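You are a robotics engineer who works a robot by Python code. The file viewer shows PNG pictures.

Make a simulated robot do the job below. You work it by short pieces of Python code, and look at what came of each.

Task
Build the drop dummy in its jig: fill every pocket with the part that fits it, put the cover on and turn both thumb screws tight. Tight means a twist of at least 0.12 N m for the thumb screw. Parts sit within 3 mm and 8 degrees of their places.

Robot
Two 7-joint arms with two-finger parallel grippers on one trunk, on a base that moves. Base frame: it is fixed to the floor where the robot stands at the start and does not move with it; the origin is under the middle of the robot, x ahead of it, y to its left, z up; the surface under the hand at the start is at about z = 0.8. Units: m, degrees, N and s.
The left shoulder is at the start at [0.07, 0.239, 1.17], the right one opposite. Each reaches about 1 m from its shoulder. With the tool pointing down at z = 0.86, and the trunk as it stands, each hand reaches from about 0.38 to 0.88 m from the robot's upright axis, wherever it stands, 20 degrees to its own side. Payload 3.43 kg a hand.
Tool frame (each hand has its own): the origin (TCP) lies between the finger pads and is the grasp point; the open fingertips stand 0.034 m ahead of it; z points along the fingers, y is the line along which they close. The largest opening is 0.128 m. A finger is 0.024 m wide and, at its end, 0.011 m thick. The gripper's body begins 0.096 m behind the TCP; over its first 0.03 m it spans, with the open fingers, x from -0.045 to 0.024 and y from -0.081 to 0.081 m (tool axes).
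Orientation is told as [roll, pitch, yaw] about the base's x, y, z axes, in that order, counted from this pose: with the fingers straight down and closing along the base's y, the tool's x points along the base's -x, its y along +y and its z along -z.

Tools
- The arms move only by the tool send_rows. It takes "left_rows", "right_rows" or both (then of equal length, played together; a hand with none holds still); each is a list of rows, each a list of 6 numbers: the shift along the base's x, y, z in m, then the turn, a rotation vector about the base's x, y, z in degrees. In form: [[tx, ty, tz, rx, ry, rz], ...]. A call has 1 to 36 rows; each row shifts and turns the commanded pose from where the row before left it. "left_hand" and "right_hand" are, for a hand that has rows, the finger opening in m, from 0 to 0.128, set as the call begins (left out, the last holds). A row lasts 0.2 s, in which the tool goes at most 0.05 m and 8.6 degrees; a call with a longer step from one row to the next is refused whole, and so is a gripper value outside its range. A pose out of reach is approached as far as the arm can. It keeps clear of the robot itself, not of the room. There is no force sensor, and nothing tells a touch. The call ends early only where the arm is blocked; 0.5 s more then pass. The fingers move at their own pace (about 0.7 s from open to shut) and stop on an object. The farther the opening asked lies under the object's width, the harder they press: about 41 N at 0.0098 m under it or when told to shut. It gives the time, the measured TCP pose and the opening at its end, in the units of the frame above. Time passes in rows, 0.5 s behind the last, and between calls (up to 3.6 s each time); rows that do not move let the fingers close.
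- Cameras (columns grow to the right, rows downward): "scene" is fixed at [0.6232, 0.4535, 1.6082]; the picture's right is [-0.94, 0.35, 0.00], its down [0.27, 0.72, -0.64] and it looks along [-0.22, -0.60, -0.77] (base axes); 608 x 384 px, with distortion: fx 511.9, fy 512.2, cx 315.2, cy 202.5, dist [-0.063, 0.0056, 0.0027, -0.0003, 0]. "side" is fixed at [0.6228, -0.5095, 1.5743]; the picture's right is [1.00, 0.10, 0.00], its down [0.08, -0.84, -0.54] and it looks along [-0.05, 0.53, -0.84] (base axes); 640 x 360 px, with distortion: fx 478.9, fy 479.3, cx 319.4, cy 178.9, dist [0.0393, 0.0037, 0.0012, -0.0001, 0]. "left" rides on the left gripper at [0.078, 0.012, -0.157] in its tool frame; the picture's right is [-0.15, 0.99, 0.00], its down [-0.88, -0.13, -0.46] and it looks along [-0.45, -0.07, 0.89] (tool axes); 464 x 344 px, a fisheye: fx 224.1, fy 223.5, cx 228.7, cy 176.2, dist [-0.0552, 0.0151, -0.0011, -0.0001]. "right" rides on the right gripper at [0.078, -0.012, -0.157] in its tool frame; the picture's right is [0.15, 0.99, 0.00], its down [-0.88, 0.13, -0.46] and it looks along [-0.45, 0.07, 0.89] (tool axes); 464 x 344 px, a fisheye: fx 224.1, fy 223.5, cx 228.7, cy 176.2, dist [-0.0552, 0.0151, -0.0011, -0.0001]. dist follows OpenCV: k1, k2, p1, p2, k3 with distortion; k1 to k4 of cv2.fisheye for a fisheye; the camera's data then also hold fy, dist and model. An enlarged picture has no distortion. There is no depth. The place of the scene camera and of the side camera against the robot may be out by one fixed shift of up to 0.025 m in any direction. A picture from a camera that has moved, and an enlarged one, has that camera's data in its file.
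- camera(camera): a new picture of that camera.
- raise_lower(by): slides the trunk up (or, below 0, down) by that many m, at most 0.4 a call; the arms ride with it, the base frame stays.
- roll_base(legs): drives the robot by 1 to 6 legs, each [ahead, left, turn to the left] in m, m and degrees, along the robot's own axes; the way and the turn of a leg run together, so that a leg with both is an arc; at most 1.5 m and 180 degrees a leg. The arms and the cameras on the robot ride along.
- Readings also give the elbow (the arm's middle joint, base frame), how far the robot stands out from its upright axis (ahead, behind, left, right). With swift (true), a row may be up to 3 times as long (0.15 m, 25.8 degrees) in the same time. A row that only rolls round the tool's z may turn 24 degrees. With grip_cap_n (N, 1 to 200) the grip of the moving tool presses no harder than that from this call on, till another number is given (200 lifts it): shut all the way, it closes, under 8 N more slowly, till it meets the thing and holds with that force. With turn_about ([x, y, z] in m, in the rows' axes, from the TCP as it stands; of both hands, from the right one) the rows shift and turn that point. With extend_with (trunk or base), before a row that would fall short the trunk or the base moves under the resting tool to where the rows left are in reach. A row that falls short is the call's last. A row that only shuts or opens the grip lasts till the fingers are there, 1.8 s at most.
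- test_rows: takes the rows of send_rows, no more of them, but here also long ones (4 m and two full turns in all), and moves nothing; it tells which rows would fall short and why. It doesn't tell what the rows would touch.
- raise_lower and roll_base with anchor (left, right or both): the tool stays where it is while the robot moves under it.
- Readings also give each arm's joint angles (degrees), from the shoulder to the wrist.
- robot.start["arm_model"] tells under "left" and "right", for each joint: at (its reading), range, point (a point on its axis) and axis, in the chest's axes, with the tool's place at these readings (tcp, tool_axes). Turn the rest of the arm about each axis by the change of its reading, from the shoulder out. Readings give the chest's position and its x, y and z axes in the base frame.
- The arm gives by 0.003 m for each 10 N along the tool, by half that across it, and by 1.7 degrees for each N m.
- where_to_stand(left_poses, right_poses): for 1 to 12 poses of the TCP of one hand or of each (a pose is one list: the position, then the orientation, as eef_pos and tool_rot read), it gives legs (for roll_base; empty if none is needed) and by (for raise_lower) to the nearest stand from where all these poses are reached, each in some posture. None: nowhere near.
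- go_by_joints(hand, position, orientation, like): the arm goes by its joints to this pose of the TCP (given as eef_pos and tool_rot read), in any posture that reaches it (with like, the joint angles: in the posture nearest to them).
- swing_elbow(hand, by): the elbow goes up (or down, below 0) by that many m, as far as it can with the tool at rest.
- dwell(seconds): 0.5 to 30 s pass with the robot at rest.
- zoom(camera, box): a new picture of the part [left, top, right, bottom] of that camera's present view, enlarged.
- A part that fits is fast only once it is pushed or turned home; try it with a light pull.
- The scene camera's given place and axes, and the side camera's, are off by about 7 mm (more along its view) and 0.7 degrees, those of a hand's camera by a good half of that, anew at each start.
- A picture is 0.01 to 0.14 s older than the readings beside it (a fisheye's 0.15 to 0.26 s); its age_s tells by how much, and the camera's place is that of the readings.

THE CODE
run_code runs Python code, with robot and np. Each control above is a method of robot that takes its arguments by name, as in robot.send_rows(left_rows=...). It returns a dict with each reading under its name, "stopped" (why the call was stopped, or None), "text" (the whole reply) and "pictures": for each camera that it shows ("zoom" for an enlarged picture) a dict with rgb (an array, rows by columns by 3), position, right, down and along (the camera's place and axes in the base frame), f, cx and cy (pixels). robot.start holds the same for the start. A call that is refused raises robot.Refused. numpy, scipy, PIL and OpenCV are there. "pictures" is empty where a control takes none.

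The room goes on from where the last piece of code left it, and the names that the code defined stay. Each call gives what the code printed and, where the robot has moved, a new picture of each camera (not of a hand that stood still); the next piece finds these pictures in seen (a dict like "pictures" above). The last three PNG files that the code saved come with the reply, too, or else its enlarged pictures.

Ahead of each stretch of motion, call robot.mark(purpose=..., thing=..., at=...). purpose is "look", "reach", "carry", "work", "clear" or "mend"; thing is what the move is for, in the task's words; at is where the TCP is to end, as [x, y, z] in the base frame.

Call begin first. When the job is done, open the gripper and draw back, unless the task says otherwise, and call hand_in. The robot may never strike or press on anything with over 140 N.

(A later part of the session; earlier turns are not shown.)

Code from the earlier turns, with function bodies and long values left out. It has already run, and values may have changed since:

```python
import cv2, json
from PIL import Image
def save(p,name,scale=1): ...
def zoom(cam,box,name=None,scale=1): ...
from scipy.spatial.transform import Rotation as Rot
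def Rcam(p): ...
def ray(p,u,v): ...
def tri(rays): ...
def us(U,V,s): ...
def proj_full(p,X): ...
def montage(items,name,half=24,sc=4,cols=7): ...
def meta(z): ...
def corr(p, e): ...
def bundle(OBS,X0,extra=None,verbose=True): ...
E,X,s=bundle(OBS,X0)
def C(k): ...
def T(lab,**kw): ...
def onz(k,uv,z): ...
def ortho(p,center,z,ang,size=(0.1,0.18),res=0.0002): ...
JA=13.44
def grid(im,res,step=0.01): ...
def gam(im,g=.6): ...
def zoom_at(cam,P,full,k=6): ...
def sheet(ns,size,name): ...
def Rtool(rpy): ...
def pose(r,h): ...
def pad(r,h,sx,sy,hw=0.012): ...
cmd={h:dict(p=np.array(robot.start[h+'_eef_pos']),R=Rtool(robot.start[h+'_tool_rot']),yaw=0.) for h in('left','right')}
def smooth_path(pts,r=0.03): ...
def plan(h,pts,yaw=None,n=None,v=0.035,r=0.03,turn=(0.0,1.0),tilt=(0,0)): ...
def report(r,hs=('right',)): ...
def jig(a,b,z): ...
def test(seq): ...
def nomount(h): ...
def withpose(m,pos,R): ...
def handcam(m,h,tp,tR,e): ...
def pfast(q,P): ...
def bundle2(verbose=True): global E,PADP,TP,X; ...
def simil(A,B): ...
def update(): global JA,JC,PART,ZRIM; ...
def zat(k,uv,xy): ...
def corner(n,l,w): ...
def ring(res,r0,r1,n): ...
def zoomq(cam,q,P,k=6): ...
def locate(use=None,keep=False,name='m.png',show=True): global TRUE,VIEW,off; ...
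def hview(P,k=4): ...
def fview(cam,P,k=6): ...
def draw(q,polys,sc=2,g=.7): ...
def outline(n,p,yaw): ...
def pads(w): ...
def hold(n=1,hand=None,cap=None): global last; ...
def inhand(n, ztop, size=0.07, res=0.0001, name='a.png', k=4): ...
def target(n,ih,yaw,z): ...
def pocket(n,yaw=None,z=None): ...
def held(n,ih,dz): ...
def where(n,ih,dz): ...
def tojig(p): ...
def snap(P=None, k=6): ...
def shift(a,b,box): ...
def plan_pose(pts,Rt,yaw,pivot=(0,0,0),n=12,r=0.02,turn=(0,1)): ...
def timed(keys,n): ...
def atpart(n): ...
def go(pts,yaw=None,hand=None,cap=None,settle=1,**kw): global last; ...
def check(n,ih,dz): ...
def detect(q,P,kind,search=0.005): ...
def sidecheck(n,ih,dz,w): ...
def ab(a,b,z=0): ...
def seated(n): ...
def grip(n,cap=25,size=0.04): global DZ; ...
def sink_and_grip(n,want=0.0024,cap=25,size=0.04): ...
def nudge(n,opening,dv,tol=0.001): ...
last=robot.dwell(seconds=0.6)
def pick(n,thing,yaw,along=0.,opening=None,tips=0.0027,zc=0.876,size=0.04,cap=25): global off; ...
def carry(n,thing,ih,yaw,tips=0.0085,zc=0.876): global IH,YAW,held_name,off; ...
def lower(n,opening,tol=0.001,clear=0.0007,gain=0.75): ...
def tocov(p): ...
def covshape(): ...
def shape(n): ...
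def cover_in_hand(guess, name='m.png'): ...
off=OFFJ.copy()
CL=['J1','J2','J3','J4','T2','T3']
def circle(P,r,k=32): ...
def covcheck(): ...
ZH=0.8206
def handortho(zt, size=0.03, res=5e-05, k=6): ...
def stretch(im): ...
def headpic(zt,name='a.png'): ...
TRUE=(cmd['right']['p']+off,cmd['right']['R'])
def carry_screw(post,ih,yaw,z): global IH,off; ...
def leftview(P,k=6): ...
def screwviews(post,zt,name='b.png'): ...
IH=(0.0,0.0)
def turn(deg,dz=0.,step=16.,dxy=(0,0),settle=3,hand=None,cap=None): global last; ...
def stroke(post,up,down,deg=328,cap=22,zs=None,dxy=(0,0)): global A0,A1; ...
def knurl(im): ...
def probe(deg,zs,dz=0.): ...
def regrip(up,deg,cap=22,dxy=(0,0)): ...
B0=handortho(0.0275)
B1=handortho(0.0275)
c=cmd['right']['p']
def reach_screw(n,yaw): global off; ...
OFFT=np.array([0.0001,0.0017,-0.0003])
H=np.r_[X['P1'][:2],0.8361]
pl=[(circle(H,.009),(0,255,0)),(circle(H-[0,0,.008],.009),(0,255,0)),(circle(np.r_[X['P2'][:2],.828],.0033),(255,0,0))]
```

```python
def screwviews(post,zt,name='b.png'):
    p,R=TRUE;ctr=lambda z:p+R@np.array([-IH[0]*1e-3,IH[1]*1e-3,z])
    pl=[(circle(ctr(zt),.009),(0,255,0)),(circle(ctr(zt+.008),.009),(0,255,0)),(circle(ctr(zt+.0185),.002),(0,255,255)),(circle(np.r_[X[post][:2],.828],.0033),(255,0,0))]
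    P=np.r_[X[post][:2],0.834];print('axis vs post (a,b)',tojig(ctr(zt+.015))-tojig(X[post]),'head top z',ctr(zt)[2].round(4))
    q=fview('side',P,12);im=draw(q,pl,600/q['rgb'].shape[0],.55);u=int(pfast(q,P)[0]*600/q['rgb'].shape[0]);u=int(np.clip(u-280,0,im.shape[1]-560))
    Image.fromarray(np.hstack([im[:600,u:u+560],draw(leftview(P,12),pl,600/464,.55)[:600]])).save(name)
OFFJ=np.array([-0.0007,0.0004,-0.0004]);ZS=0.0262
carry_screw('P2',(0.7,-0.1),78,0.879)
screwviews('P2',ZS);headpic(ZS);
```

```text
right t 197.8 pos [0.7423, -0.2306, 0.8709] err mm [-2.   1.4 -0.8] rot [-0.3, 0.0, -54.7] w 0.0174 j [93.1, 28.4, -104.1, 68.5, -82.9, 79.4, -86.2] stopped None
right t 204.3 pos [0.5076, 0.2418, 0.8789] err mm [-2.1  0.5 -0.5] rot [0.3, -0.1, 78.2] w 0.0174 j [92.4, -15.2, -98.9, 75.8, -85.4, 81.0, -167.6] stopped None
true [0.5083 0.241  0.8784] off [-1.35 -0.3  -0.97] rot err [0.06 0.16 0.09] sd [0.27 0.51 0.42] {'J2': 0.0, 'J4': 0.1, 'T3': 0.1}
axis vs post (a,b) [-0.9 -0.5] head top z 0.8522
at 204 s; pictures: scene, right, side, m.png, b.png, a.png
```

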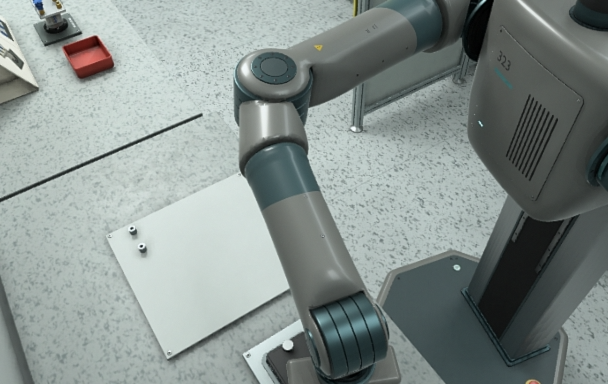

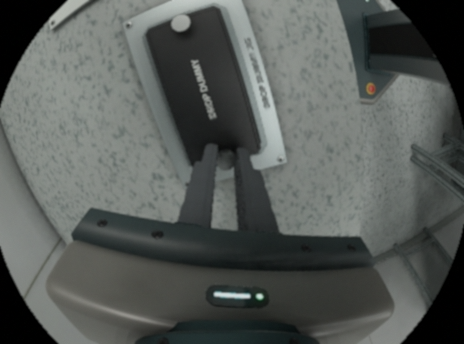

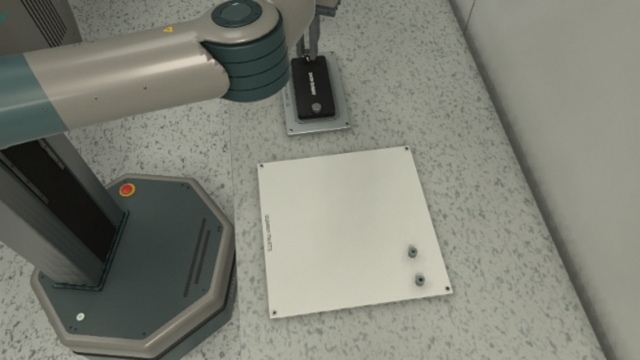

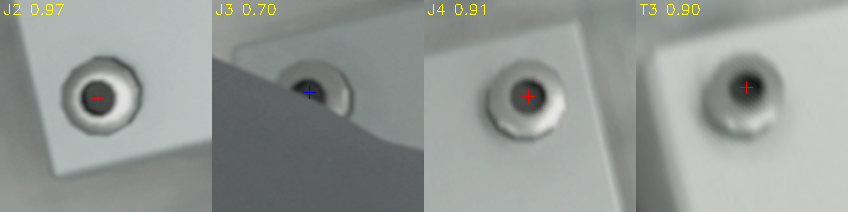

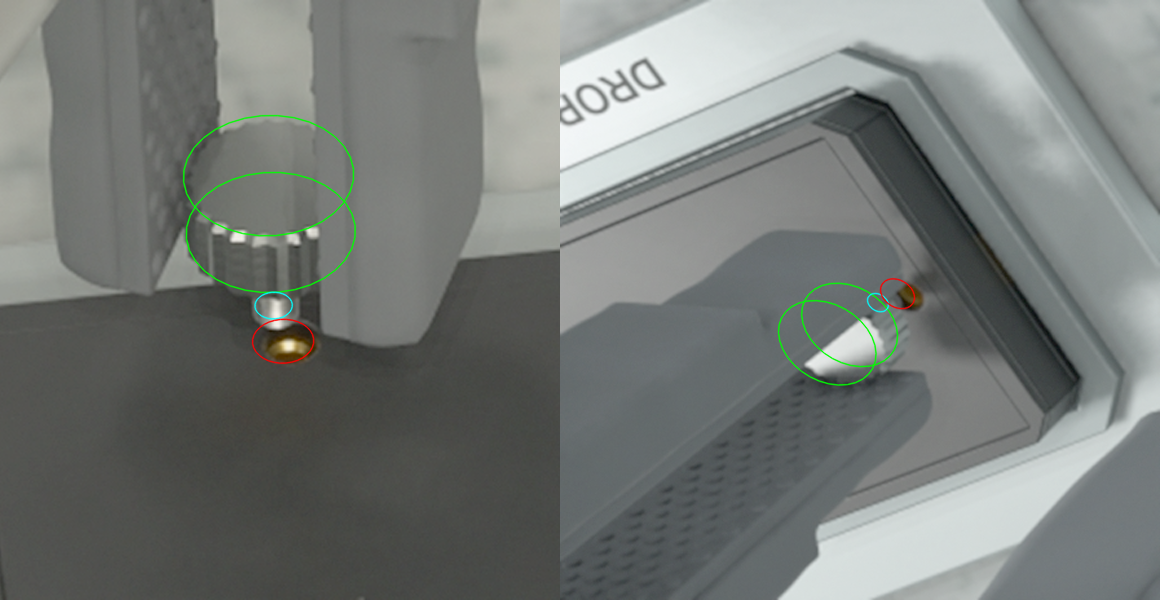

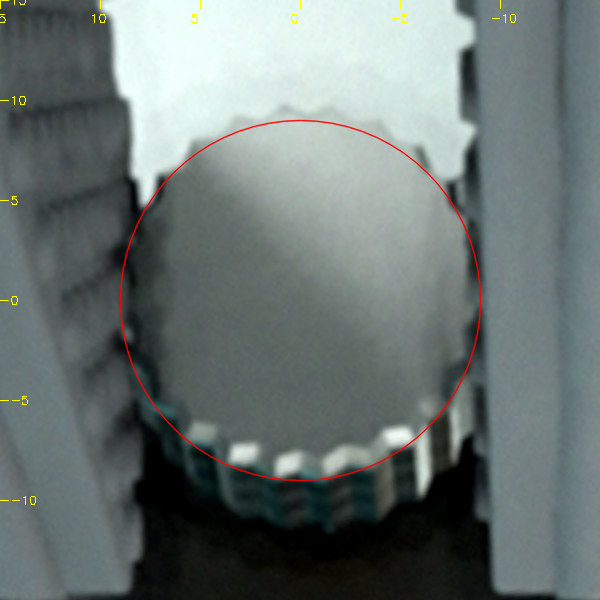

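```python
IH=(1.0,-0.1);c=cmd['right']['p']
go([c+ab(1.0,.4,-2.2),c+ab(1.0,.4,-13.2)],n=7,r=0.001,settle=3)
locate(CL);screwviews('P2',ZS);headpic(ZS);
```

```text
right t 206.4 pos [0.5091, 0.2419, 0.8663] err mm [-1.5 -0.   0.1] rot [0.2, 0.0, 78.1] w 0.0172 j [91.5, -15.4, -99.7, 75.2, -86.2, 80.3, -167.8] stopped None
true [0.5094 0.2416 0.8663] off [-1.16 -0.35  0.12] rot err [-0.01  0.07  0.06] sd [0.22 0.44 0.41] {'J2': 0.0, 'J4': 0.1, 'T3': 0.0}
axis vs post (a,b) [0.4 0. ] head top z 0.8401
at 206 s; pictures: scene, right, side, m.png, b.png, a.png
```

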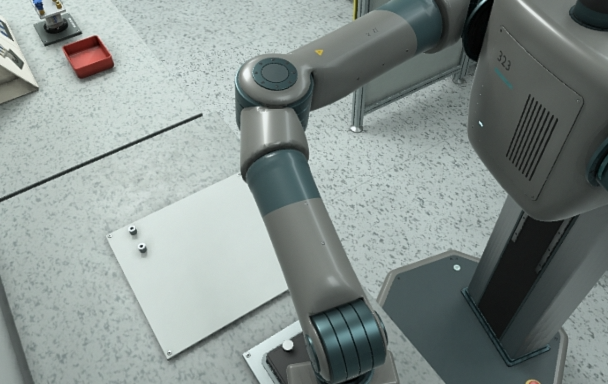

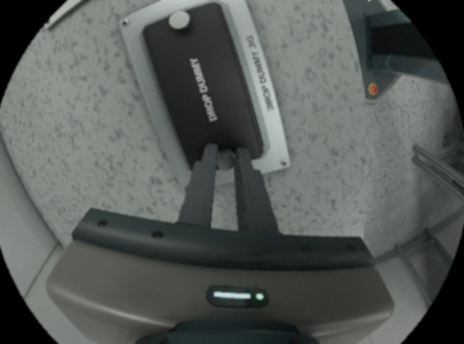

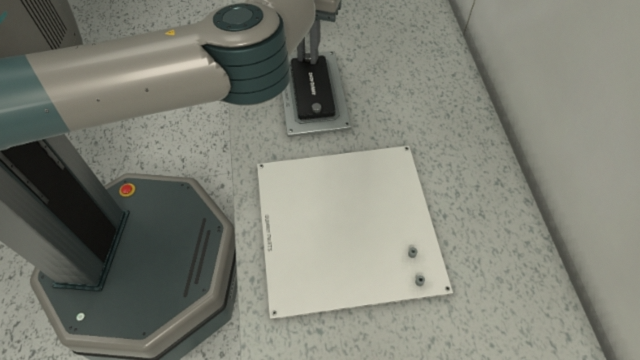

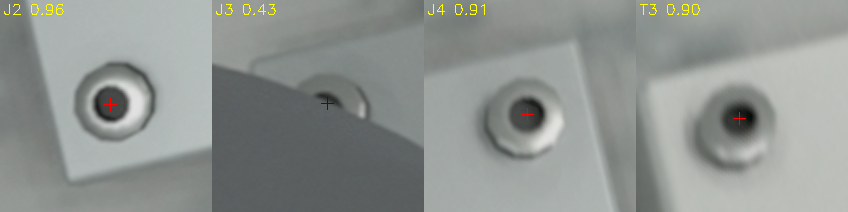

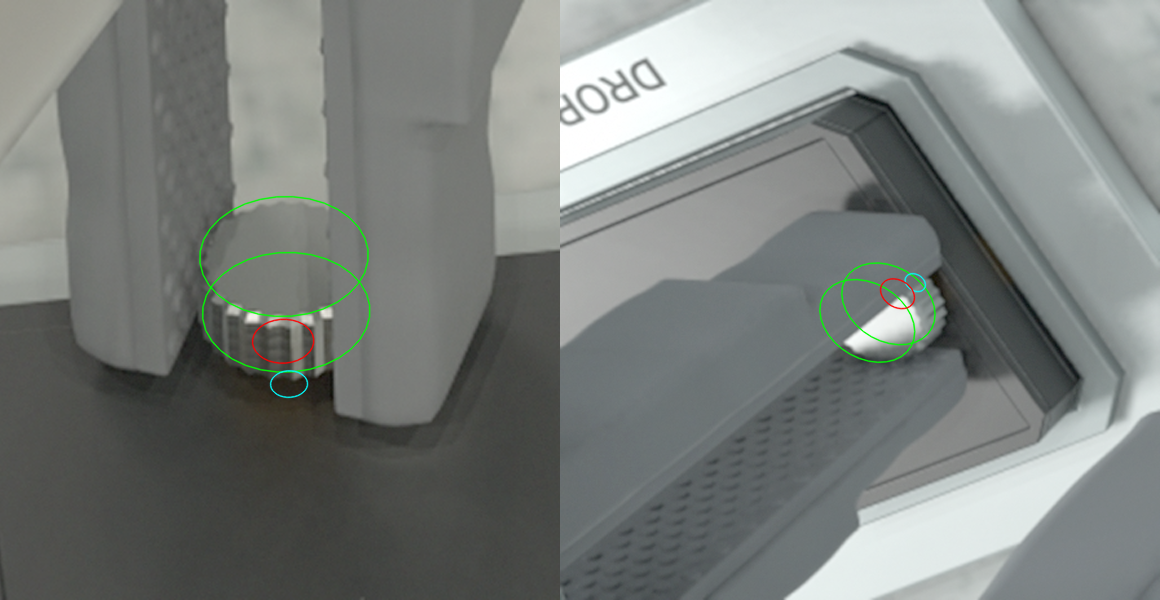

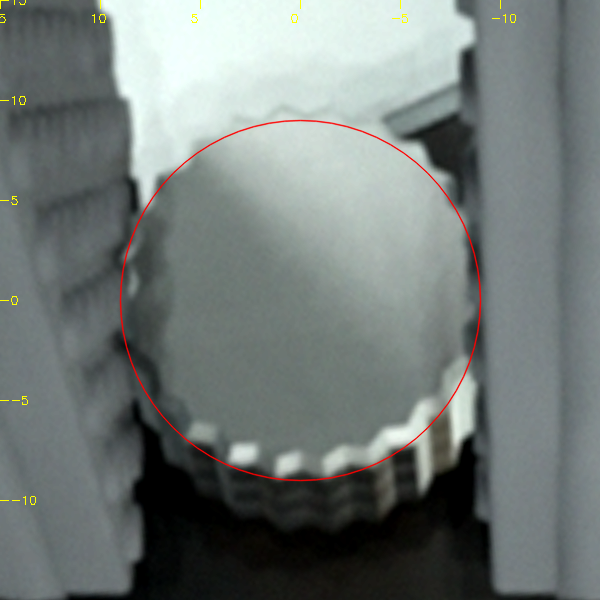

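```python
robot.mark(purpose='work',thing='thumb screw',at=np.r_[X['P2'][:2],0.864].tolist())
c=cmd['right'];t=np.radians(c['yaw']);pv=0.001*np.array([np.cos(t),np.sin(t),0]);deg=-336;n=17
w=np.ones(n);w[0]=w[-1]=.5;w/=w.sum();d0=np.array([-0.0002,0.0001,-0.0014])
rows=[[*map(float,d0),0,0,0]]+[[0,0,0,0,0,float(deg*k)] for k in w]+[[0.]*6]*3
Rz=Rot.from_euler('z',deg,degrees=True).as_matrix();B0=handortho(ZS)
try:
    last=robot.send_rows(right_rows=rows,turn_about=pv.tolist())
    cmd['right']=dict(p=c['p']+d0+pv-Rz@pv,R=Rz@c['R'],yaw=c['yaw']+deg);report(last)
    locate(CL);screwviews('P2',ZS);B1=handortho(ZS);print(knurl(B0),knurl(B1))
    Image.fromarray(np.hstack([grid(stretch(B),0.00005,0.005) for B in(B0,B1)])).save('a.png')
except robot.Refused as e: print('refused',e)
```

```text
right t 210.7 pos [0.509, 0.2419, 0.8647] err mm [-1.8 -0.1 -0.1] rot [0.0, -0.1, 101.7] w 0.0172 j [103.3, -18.9, -114.2, 75.2, -69.1, 66.4, 165.3] stopped None
true [0.5097 0.2417 0.8653] off [-1.06 -0.33  0.52] rot err [-0.02  0.1  -0.21] sd [0.52 0.43 0.4 ] {'J2': 0.1, 'J3': 0.1}
axis vs post (a,b) [0.4 0.2] head top z 0.8391
(-6.19, 3.1) (6.5, 3.8)
at 211 s; pictures: scene, right, side, m.png, b.png, a.png
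```

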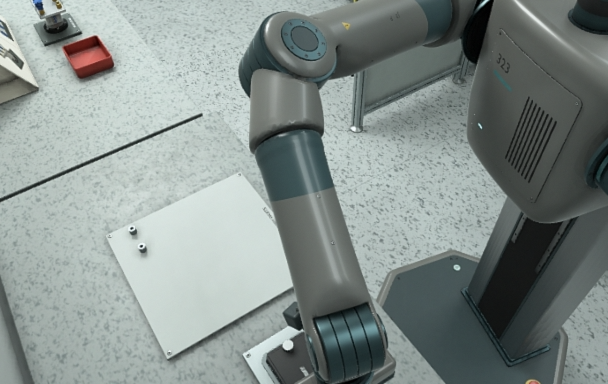

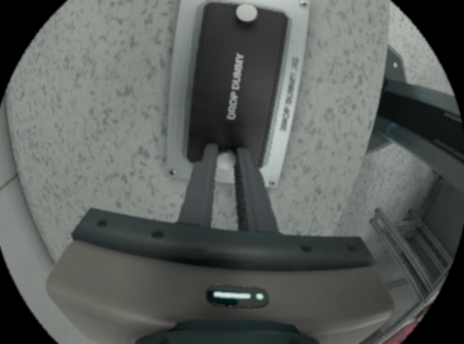

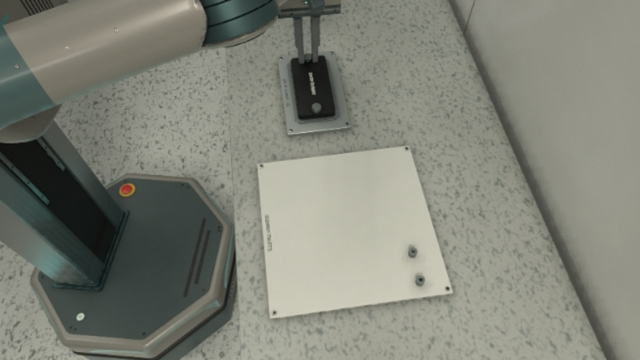

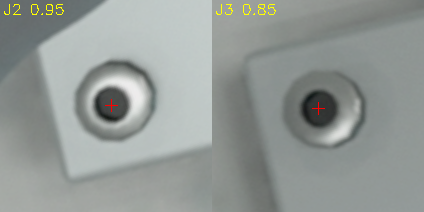

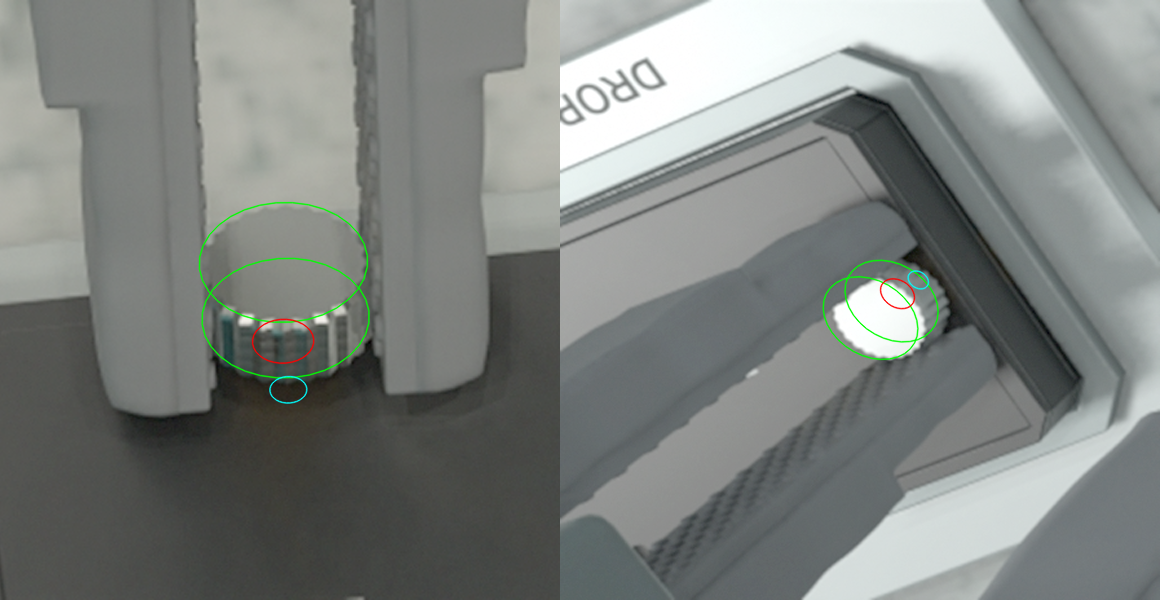

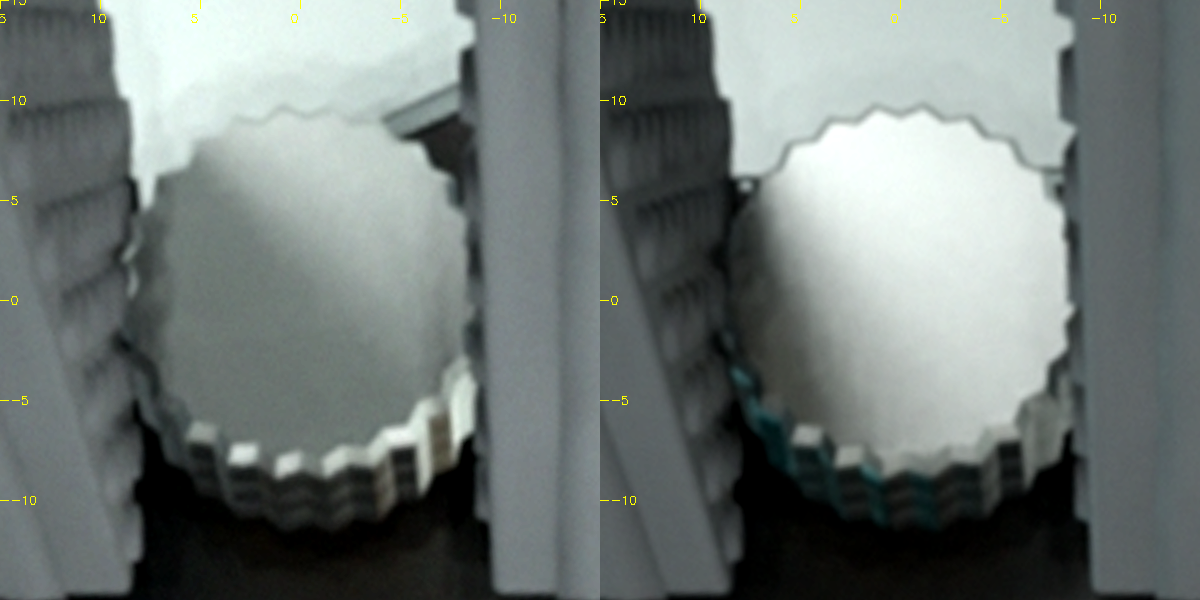

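```python
IH=(0,0);crops=[];hs=[]
def sidecrop():
    P=np.r_[X['P2'][:2],0.834];H=np.r_[X['P2'][:2],0.8361];q=fview('side',P,12)
    im=draw(q,[(circle(H,.009),(0,255,0))],600/q['rgb'].shape[0],.55);u=int(pfast(q,P)[0]*600/q['rgb'].shape[0]);return im[120:480,u-170:u+170]
crops.append(sidecrop())
for i,(up,dxy,zs) in enumerate([(0.0005,(-0.0003,0.0009),0.0262),(0.0008,(0,0),0.027),(0.0008,(0,0),0.0277)]):
    regrip(up,336,cap=25,dxy=dxy);B0=handortho(zs)
    turn(-336,dz=-0.0008,step=23);B1=handortho(zs);locate(CL,show=False);print('knurl',knurl(B0),knurl(B1),'axis',tojig(TRUE[0])-tojig(X['P2']))
    crops.append(sidecrop());hs+=[cv2.resize(stretch(B),(280,280)) for B in(B0,B1)]
    if last['stopped'] or last['right_width']<0.015: break
Image.fromarray(np.hstack(crops)).save('b.png');Image.fromarray(np.hstack(hs)).save('a.png')
```

```text
right t 211.4 pos [0.5081, 0.2449, 0.8657] err mm [-2.4  2.   0.4] rot [0.1, 0.0, 102.1] w 0.0283 j [103.3, -19.1, -114.1, 75.0, -69.1, 66.6, 164.9] stopped None
right t 215.2 pos [0.5092, 0.2426, 0.8647] err mm [-1.3 -0.3 -0.6] rot [0.2, 0.2, 78.1] w 0.0283 j [90.8, -15.7, -98.5, 74.4, -86.9, 81.8, -168.2] stopped None
right t 216.0 pos [0.5101, 0.2435, 0.8659] err mm [-0.4  0.6  0.6] rot [0.3, -0.1, 78.2] w 0.0174 j [90.8, -15.5, -98.4, 74.7, -86.9, 81.6, -168.2] stopped None
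right t 220.1 pos [0.5086, 0.2441, 0.8643] err mm [-1.9  1.2 -0.2] rot [0.0, -0.2, 102.2] w 0.0174 j [102.9, -18.8, -113.6, 75.1, -69.7, 66.8, 165.0] stopped None
true [0.509  0.243  0.8643] off [-1.48  0.12 -0.16] rot err [ 0.02 -0.05  0.12] sd [0.5  0.42 0.39] {'J2': 0.0, 'J3': 0.0}
knurl (-2.5, 2.9) (-2.92, 3.9) axis [-0.1  0.7]
right t 220.9 pos [0.5084, 0.2442, 0.864] err mm [-2.1  1.3 -1.3] rot [0.1, -0.2, 102.2] w 0.0276 j [102.9, -18.9, -113.6, 75.0, -69.7, 66.9, 165.0] stopped None
right t 224.8 pos [0.5072, 0.2439, 0.8643] err mm [-3.3  1.  -1. ] rot [0.2, -0.3, 78.5] w 0.0276 j [90.8, -15.4, -98.2, 75.2, -87.1, 81.7, -168.1] stopped None
right t 225.5 pos [0.5097, 0.244, 0.8647] err mm [-0.8  1.1 -0.6] rot [0.3, -0.1, 78.0] w 0.0178 j [90.8, -15.5, -98.2, 74.9, -87.0, 81.7, -168.0] stopped None
right t 229.8 pos [0.5076, 0.242, 0.8643] err mm [-2.9 -0.9 -0.2] rot [0.2, -0.5, 102.4] w 0.0178 j [102.1, -18.2, -112.5, 75.2, -70.9, 67.8, 165.0] stopped None
true [0.5091 0.2428 0.8644] off [-1.36 -0.13 -0.11] rot err [ 0.01 -0.09  0.17] sd [0.51 0.42 0.39] {'J2': 0.0, 'J3': 0.0}
knurl (2.62, 3.4) (1.53, 3.8) axis [0.  0.4]
right t 230.9 pos [0.5093, 0.243, 0.8648] err mm [-1.2  0.1 -0.5] rot [0.0, -0.1, 102.3] w 0.0276 j [102.3, -18.3, -112.6, 75.3, -71.0, 67.9, 165.2] stopped None
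right t 234.7 pos [0.5085, 0.243, 0.8643] err mm [-2.   0.1 -1. ] rot [0.2, 0.1, 78.2] w 0.0276 j [91.4, -15.5, -98.8, 74.9, -86.3, 81.3, -168.0] stopped None
right t 235.4 pos [0.5091, 0.2419, 0.8655] err mm [-1.4 -1.   0.2] rot [0.2, -0.1, 78.3] w 0.0175 j [91.4, -15.5, -98.7, 75.1, -86.3, 81.2, -167.9] stopped None
right t 239.5 pos [0.5085, 0.2435, 0.8659] err mm [-2.   0.6  1.4] rot [0.2, -0.2, 102.1] w 0.0175 j [100.6, -18.1, -111.3, 74.7, -72.7, 69.2, 165.7] stopped None
true [0.5091 0.2429 0.8652] off [-1.37 -0.05  0.65] rot err [ 0.02  0.02 -0.02] sd [0.51 0.43 0.39] {'J2': 0.0, 'J3': 0.0}
knurl (7.18, 3.2) (7.17, 3.9) axis [0.  0.5]
at 240 s; pictures: scene, side, b.png, a.png
```

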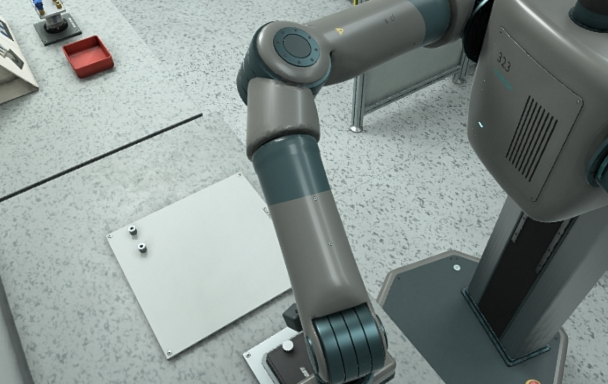

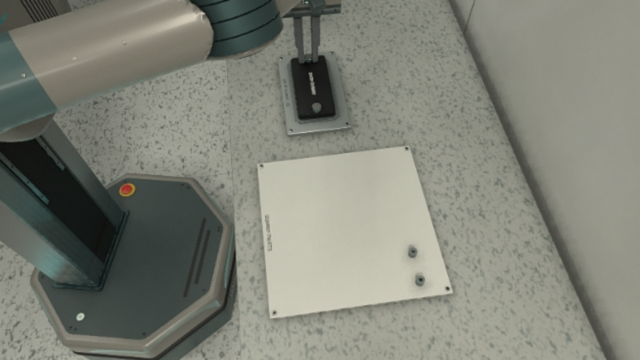

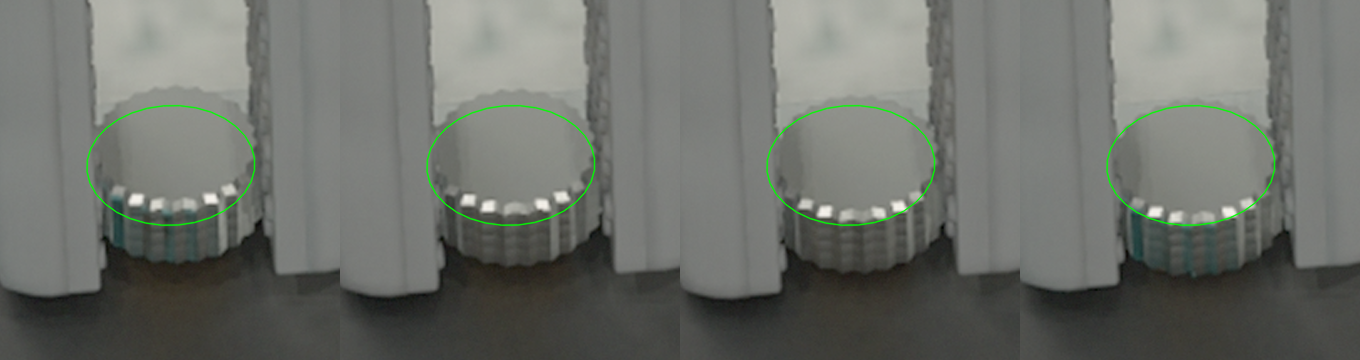

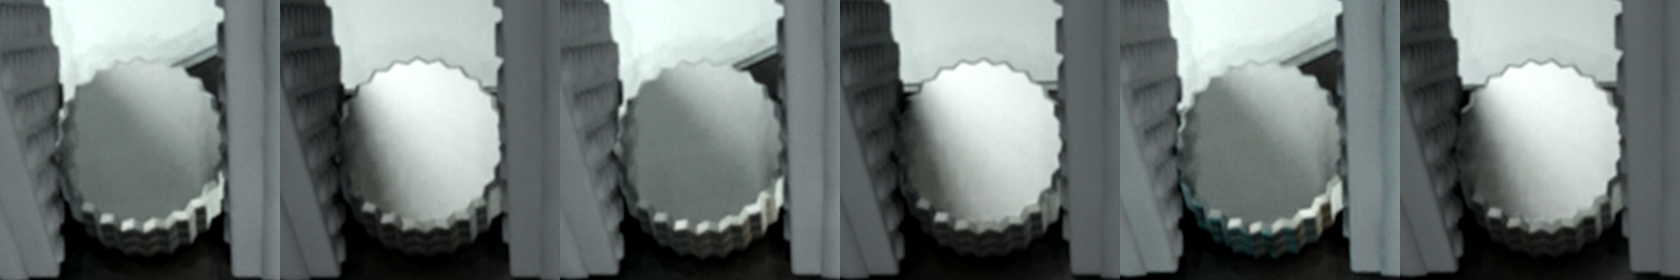

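```python
regrip(-0.0003,336,cap=41,dxy=(0.0001,-0.0003))
s0=probe(333,0.0277,dz=-0.0006);s=probe(6,0.0277)
crops.append(sidecrop());Image.fromarray(np.hstack(crops)).save('b.png')
```

```text
right t 240.4 pos [0.5113, 0.2423, 0.864] err mm [ 0.7 -0.3 -0.2] rot [0.2, -0.1, 102.0] w 0.0276 j [100.5, -18.0, -111.4, 74.6, -72.7, 69.2, 165.6] stopped None
right t 244.3 pos [0.5089, 0.2436, 0.8624] err mm [-1.7  1.  -1.8] rot [-0.1, 0.0, 78.2] w 0.0276 j [90.3, -15.5, -98.4, 75.0, -87.7, 81.6, -167.8] stopped None
right t 244.9 pos [0.5089, 0.2433, 0.8624] err mm [-1.7  0.7 -1.8] rot [0.0, -0.1, 78.2] w 0.0171 j [90.3, -15.4, -98.4, 75.1, -87.7, 81.5, -167.8] stopped None
right t 249.2 pos [0.5093, 0.2433, 0.862] err mm [-1.3  0.7 -1.6] rot [0.1, -0.1, 105.2] w 0.017 j [100.7, -18.0, -111.2, 75.0, -73.0, 69.3, 162.8] stopped None
knurl (-1.66, 2.4) (-2.87, 3.8) slip mod 15 1.21 of 333
true [0.5097 0.2427 0.8626] off [-0.91  0.13 -0.99] rot err [0.1  0.27 0.26] sd [0.2  0.33 0.23] {'J1': 0.1, 'J2': 0.1, 'J3': 0.1}
right t 250.3 pos [0.5087, 0.2429, 0.8631] err mm [-1.9  0.3 -0.5] rot [0.0, -0.1, 99.1] w 0.017 j [101.1, -18.1, -111.7, 75.3, -72.5, 68.7, 168.9] stopped None
knurl (-2.87, 3.8) (6.49, 4.2) slip mod 15 5.64 of 6
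true [0.5093 0.242  0.8628] off [-1.31 -0.58 -0.79] rot err [-0.02  0.    0.05] sd [0.5  0.41 0.39] {'J2': 0.0, 'J3': 0.0}
at 250 s; pictures: scene, right, side, a.png, b.png
```

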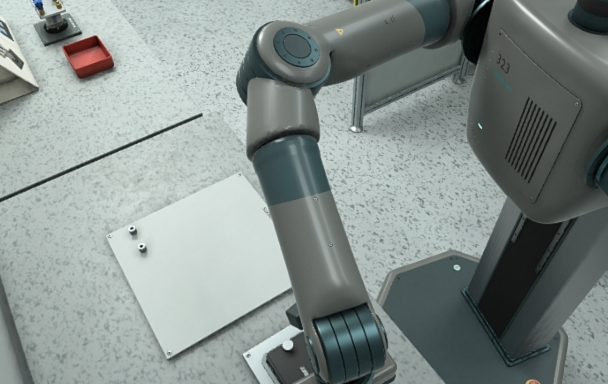

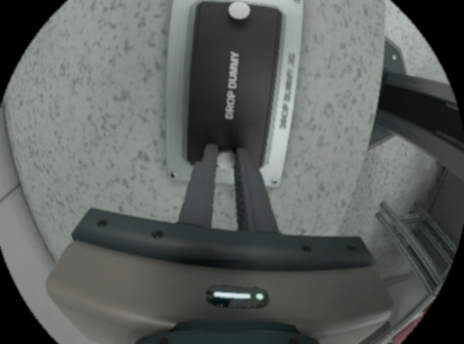

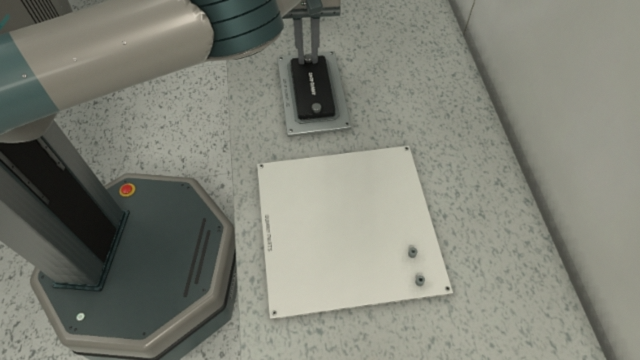

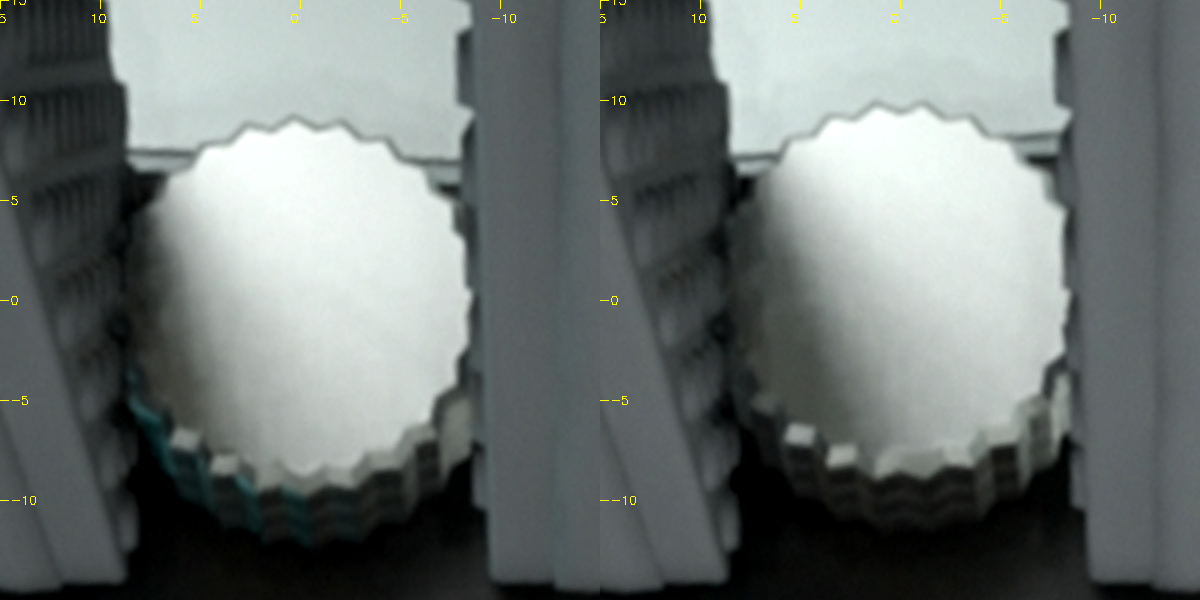

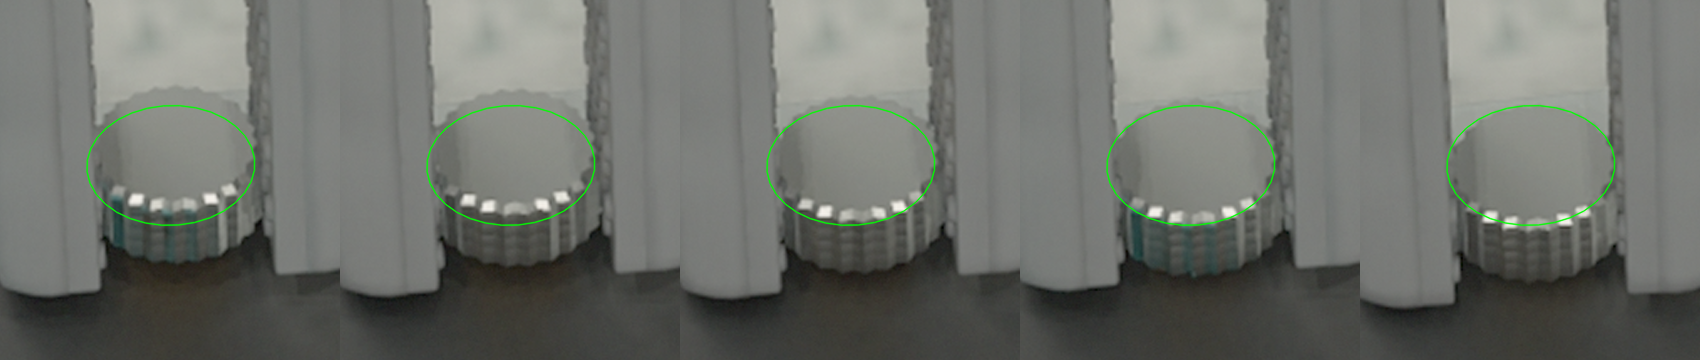

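```python
regrip(0.0006,90,cap=41)
s0=probe(52,0.0272);s=probe(7,0.0272)
crops.append(sidecrop());Image.fromarray(np.hstack(crops[-3:])).save('b.png')
```

```text
right t 251.1 pos [0.5083, 0.2413, 0.8645] err mm [-2.3 -1.3  0.3] rot [0.1, -0.1, 99.1] w 0.028 j [101.2, -18.0, -111.6, 75.3, -72.4, 68.8, 168.8] stopped None
right t 252.7 pos [0.5103, 0.2437, 0.864] err mm [-0.3  1.1 -0.2] rot [-0.1, -0.2, -170.8] w 0.028 j [96.4, -16.8, -105.6, 74.6, -79.0, 74.8, 79.9] stopped None
right t 253.2 pos [0.5104, 0.2437, 0.864] err mm [-0.2  1.1 -0.2] rot [0.1, -0.3, -170.8] w 0.0171 j [96.4, -16.9, -105.6, 74.5, -79.0, 74.9, 79.8] stopped None
right t 254.7 pos [0.5101, 0.2441, 0.8641] err mm [-0.5  1.5 -0.1] rot [0.4, 0.0, 137.5] w 0.0173 j [98.6, -17.6, -108.5, 74.5, -75.9, 72.3, 131.0] stopped None
knurl (7.13, 3.8) (1.55, 3.0) slip mod 15 5.58 of 52
true [0.5092 0.243  0.8636] off [-1.33  0.43 -0.64] rot err [-0.27  0.14  0.51] sd [0.36 0.39 0.52] {'J1': 0.2, 'J3': 0.0, 'T2': 0.3}
right t 255.8 pos [0.5105, 0.2432, 0.8642] err mm [-0.1  0.6  0. ] rot [0.1, -0.3, 130.2] w 0.0168 j [98.9, -17.4, -108.9, 74.8, -75.5, 71.5, 138.3] stopped None
knurl (1.55, 3.0) (-4.38, 3.9) slip mod 15 5.93 of 7
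true [0.5096 0.2424 0.8632] off [-1.02 -0.16 -0.98] rot err [-0.04 -0.    0.2 ] sd [0.35 0.35 0.45] {'J1': 0.1, 'J3': 0.0, 'T2': 0.1}
at 256 s; pictures: scene, right, side, a.png, b.png
```

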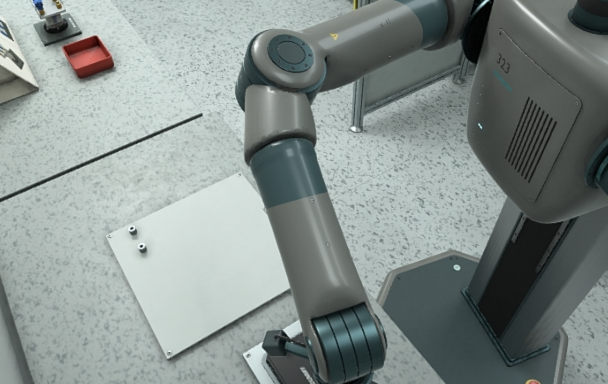

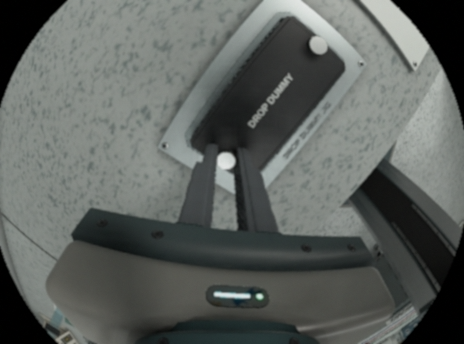

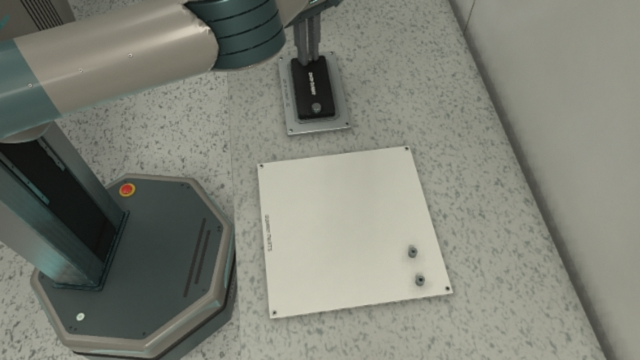

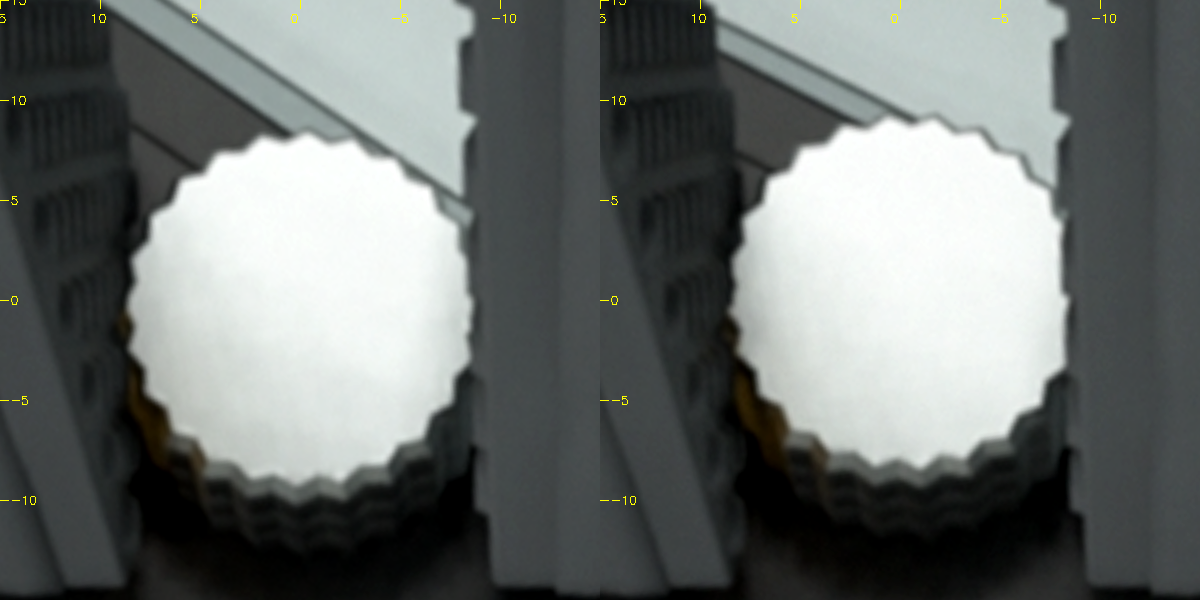

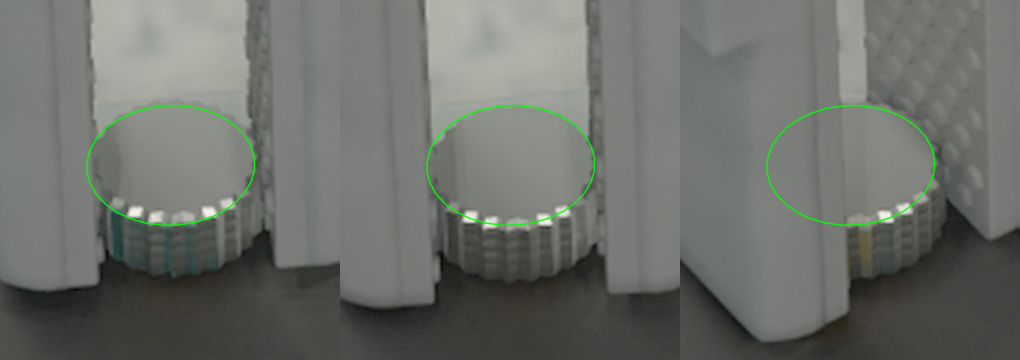

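```python
c=cmd['right']['p'];end=np.array([0.50,0.17,0.98])
robot.mark(purpose='clear',thing='thumb screw',at=end.tolist())
hold(1,hand=0.04)
go([c+[0,0,0.04],end],r=0.02,v=0.03,settle=3)
locate(CL)
Hs=[np.r_[X[p][:2],0.8361] for p in('P1','P2')]
pl=[(circle(H,.009),(0,255,0)) for H in Hs]+[(outline('cover',jig(0,0,.828),JA-90),(255,0,0))]
Image.fromarray(draw(fview('side',jig(0,0,.825),4.5),pl,2,.6)).save('b.png')
Image.fromarray(np.hstack([draw(hview(jig(0,0,.825),3),pl,1.7,.6),draw(leftview(jig(0,0,.825),5),[],1.7,.6)])).save('a.png')
```

```text
right t 256.4 pos [0.5105, 0.2438, 0.8639] err mm [-0.1  1.2 -0.3] rot [0.2, -0.3, 130.2] w 0.0395 j [98.9, -17.4, -108.8, 74.8, -75.4, 71.6, 138.3] stopped None
right t 258.5 pos [0.4979, 0.1691, 0.9783] err mm [-2.1 -0.9 -1.7] rot [0.2, -0.3, 130.2] w 0.0395 j [109.1, -5.8, -102.6, 90.1, -70.4, 75.9, 141.2] stopped None
true [0.4989 0.1687 0.9784] off [-1.1  -1.31 -1.58] rot err [0.06 0.35 0.15] sd [0.68 0.49 0.23] {'J1': 0.2, 'J2': 0.3, 'J3': 0.3, 'J4': 0.2, 'T2': 0.1}
at 259 s; pictures: scene, right, side, m.png, b.png, a.png
```

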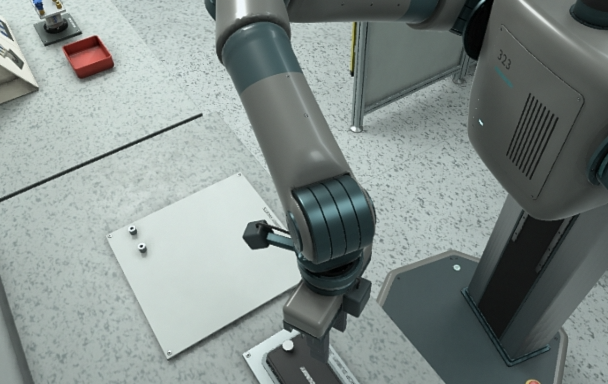

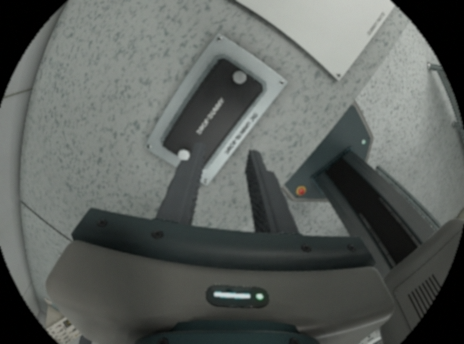

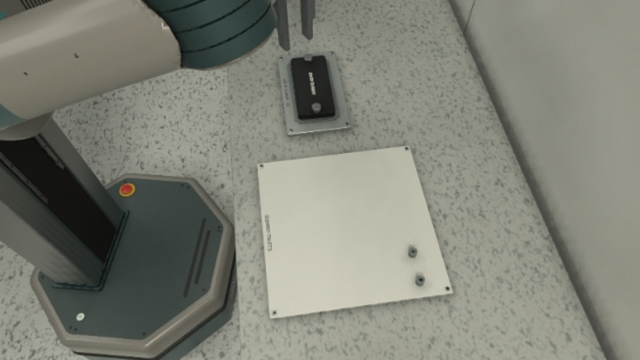

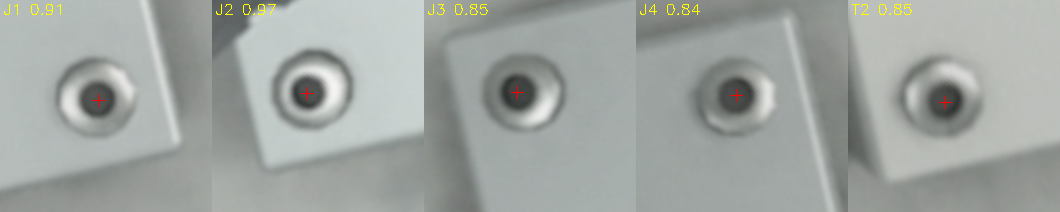

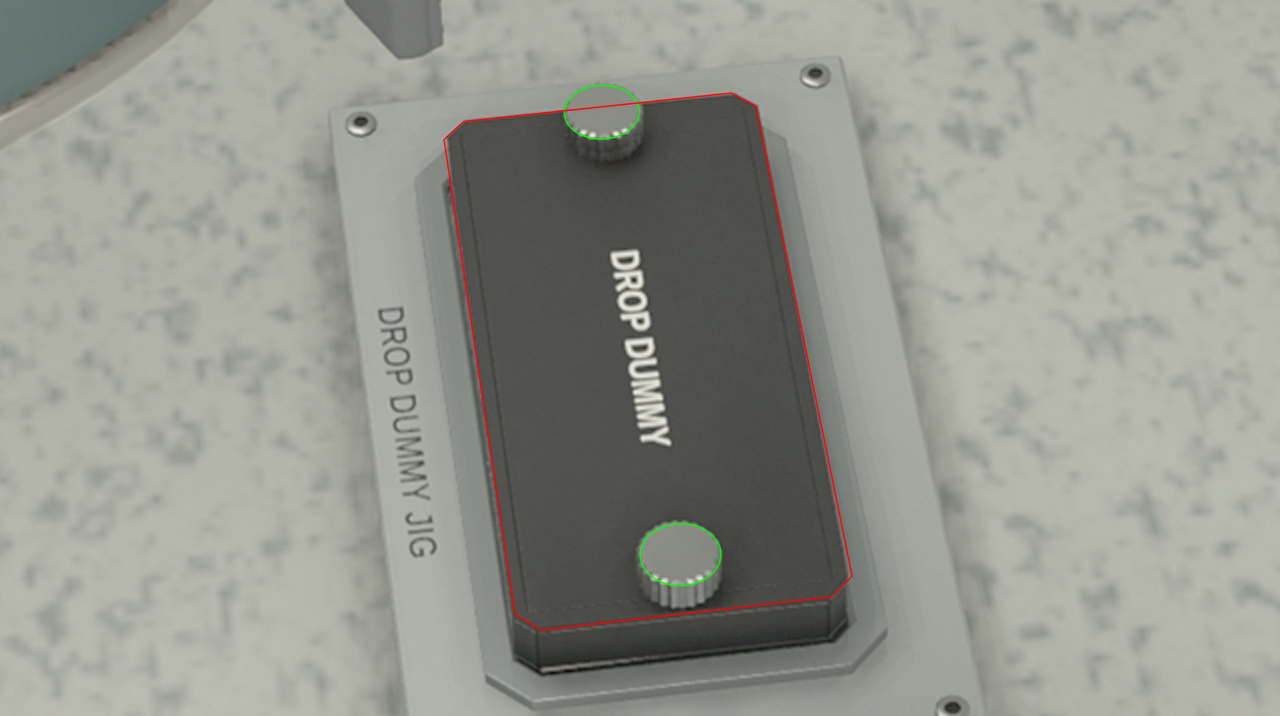

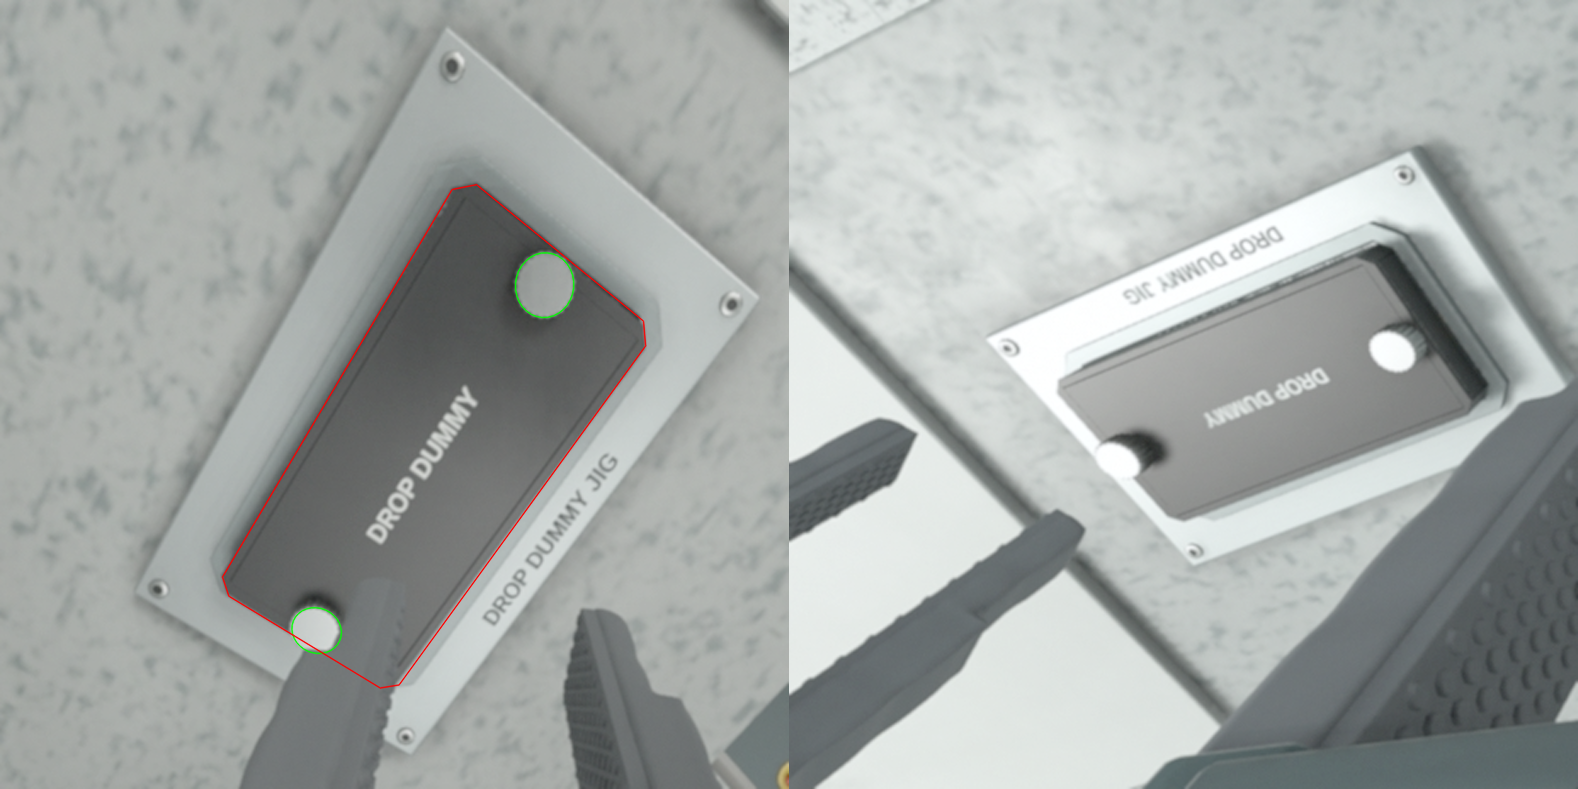

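Request:
hand_in()

```text
Handed in.
```

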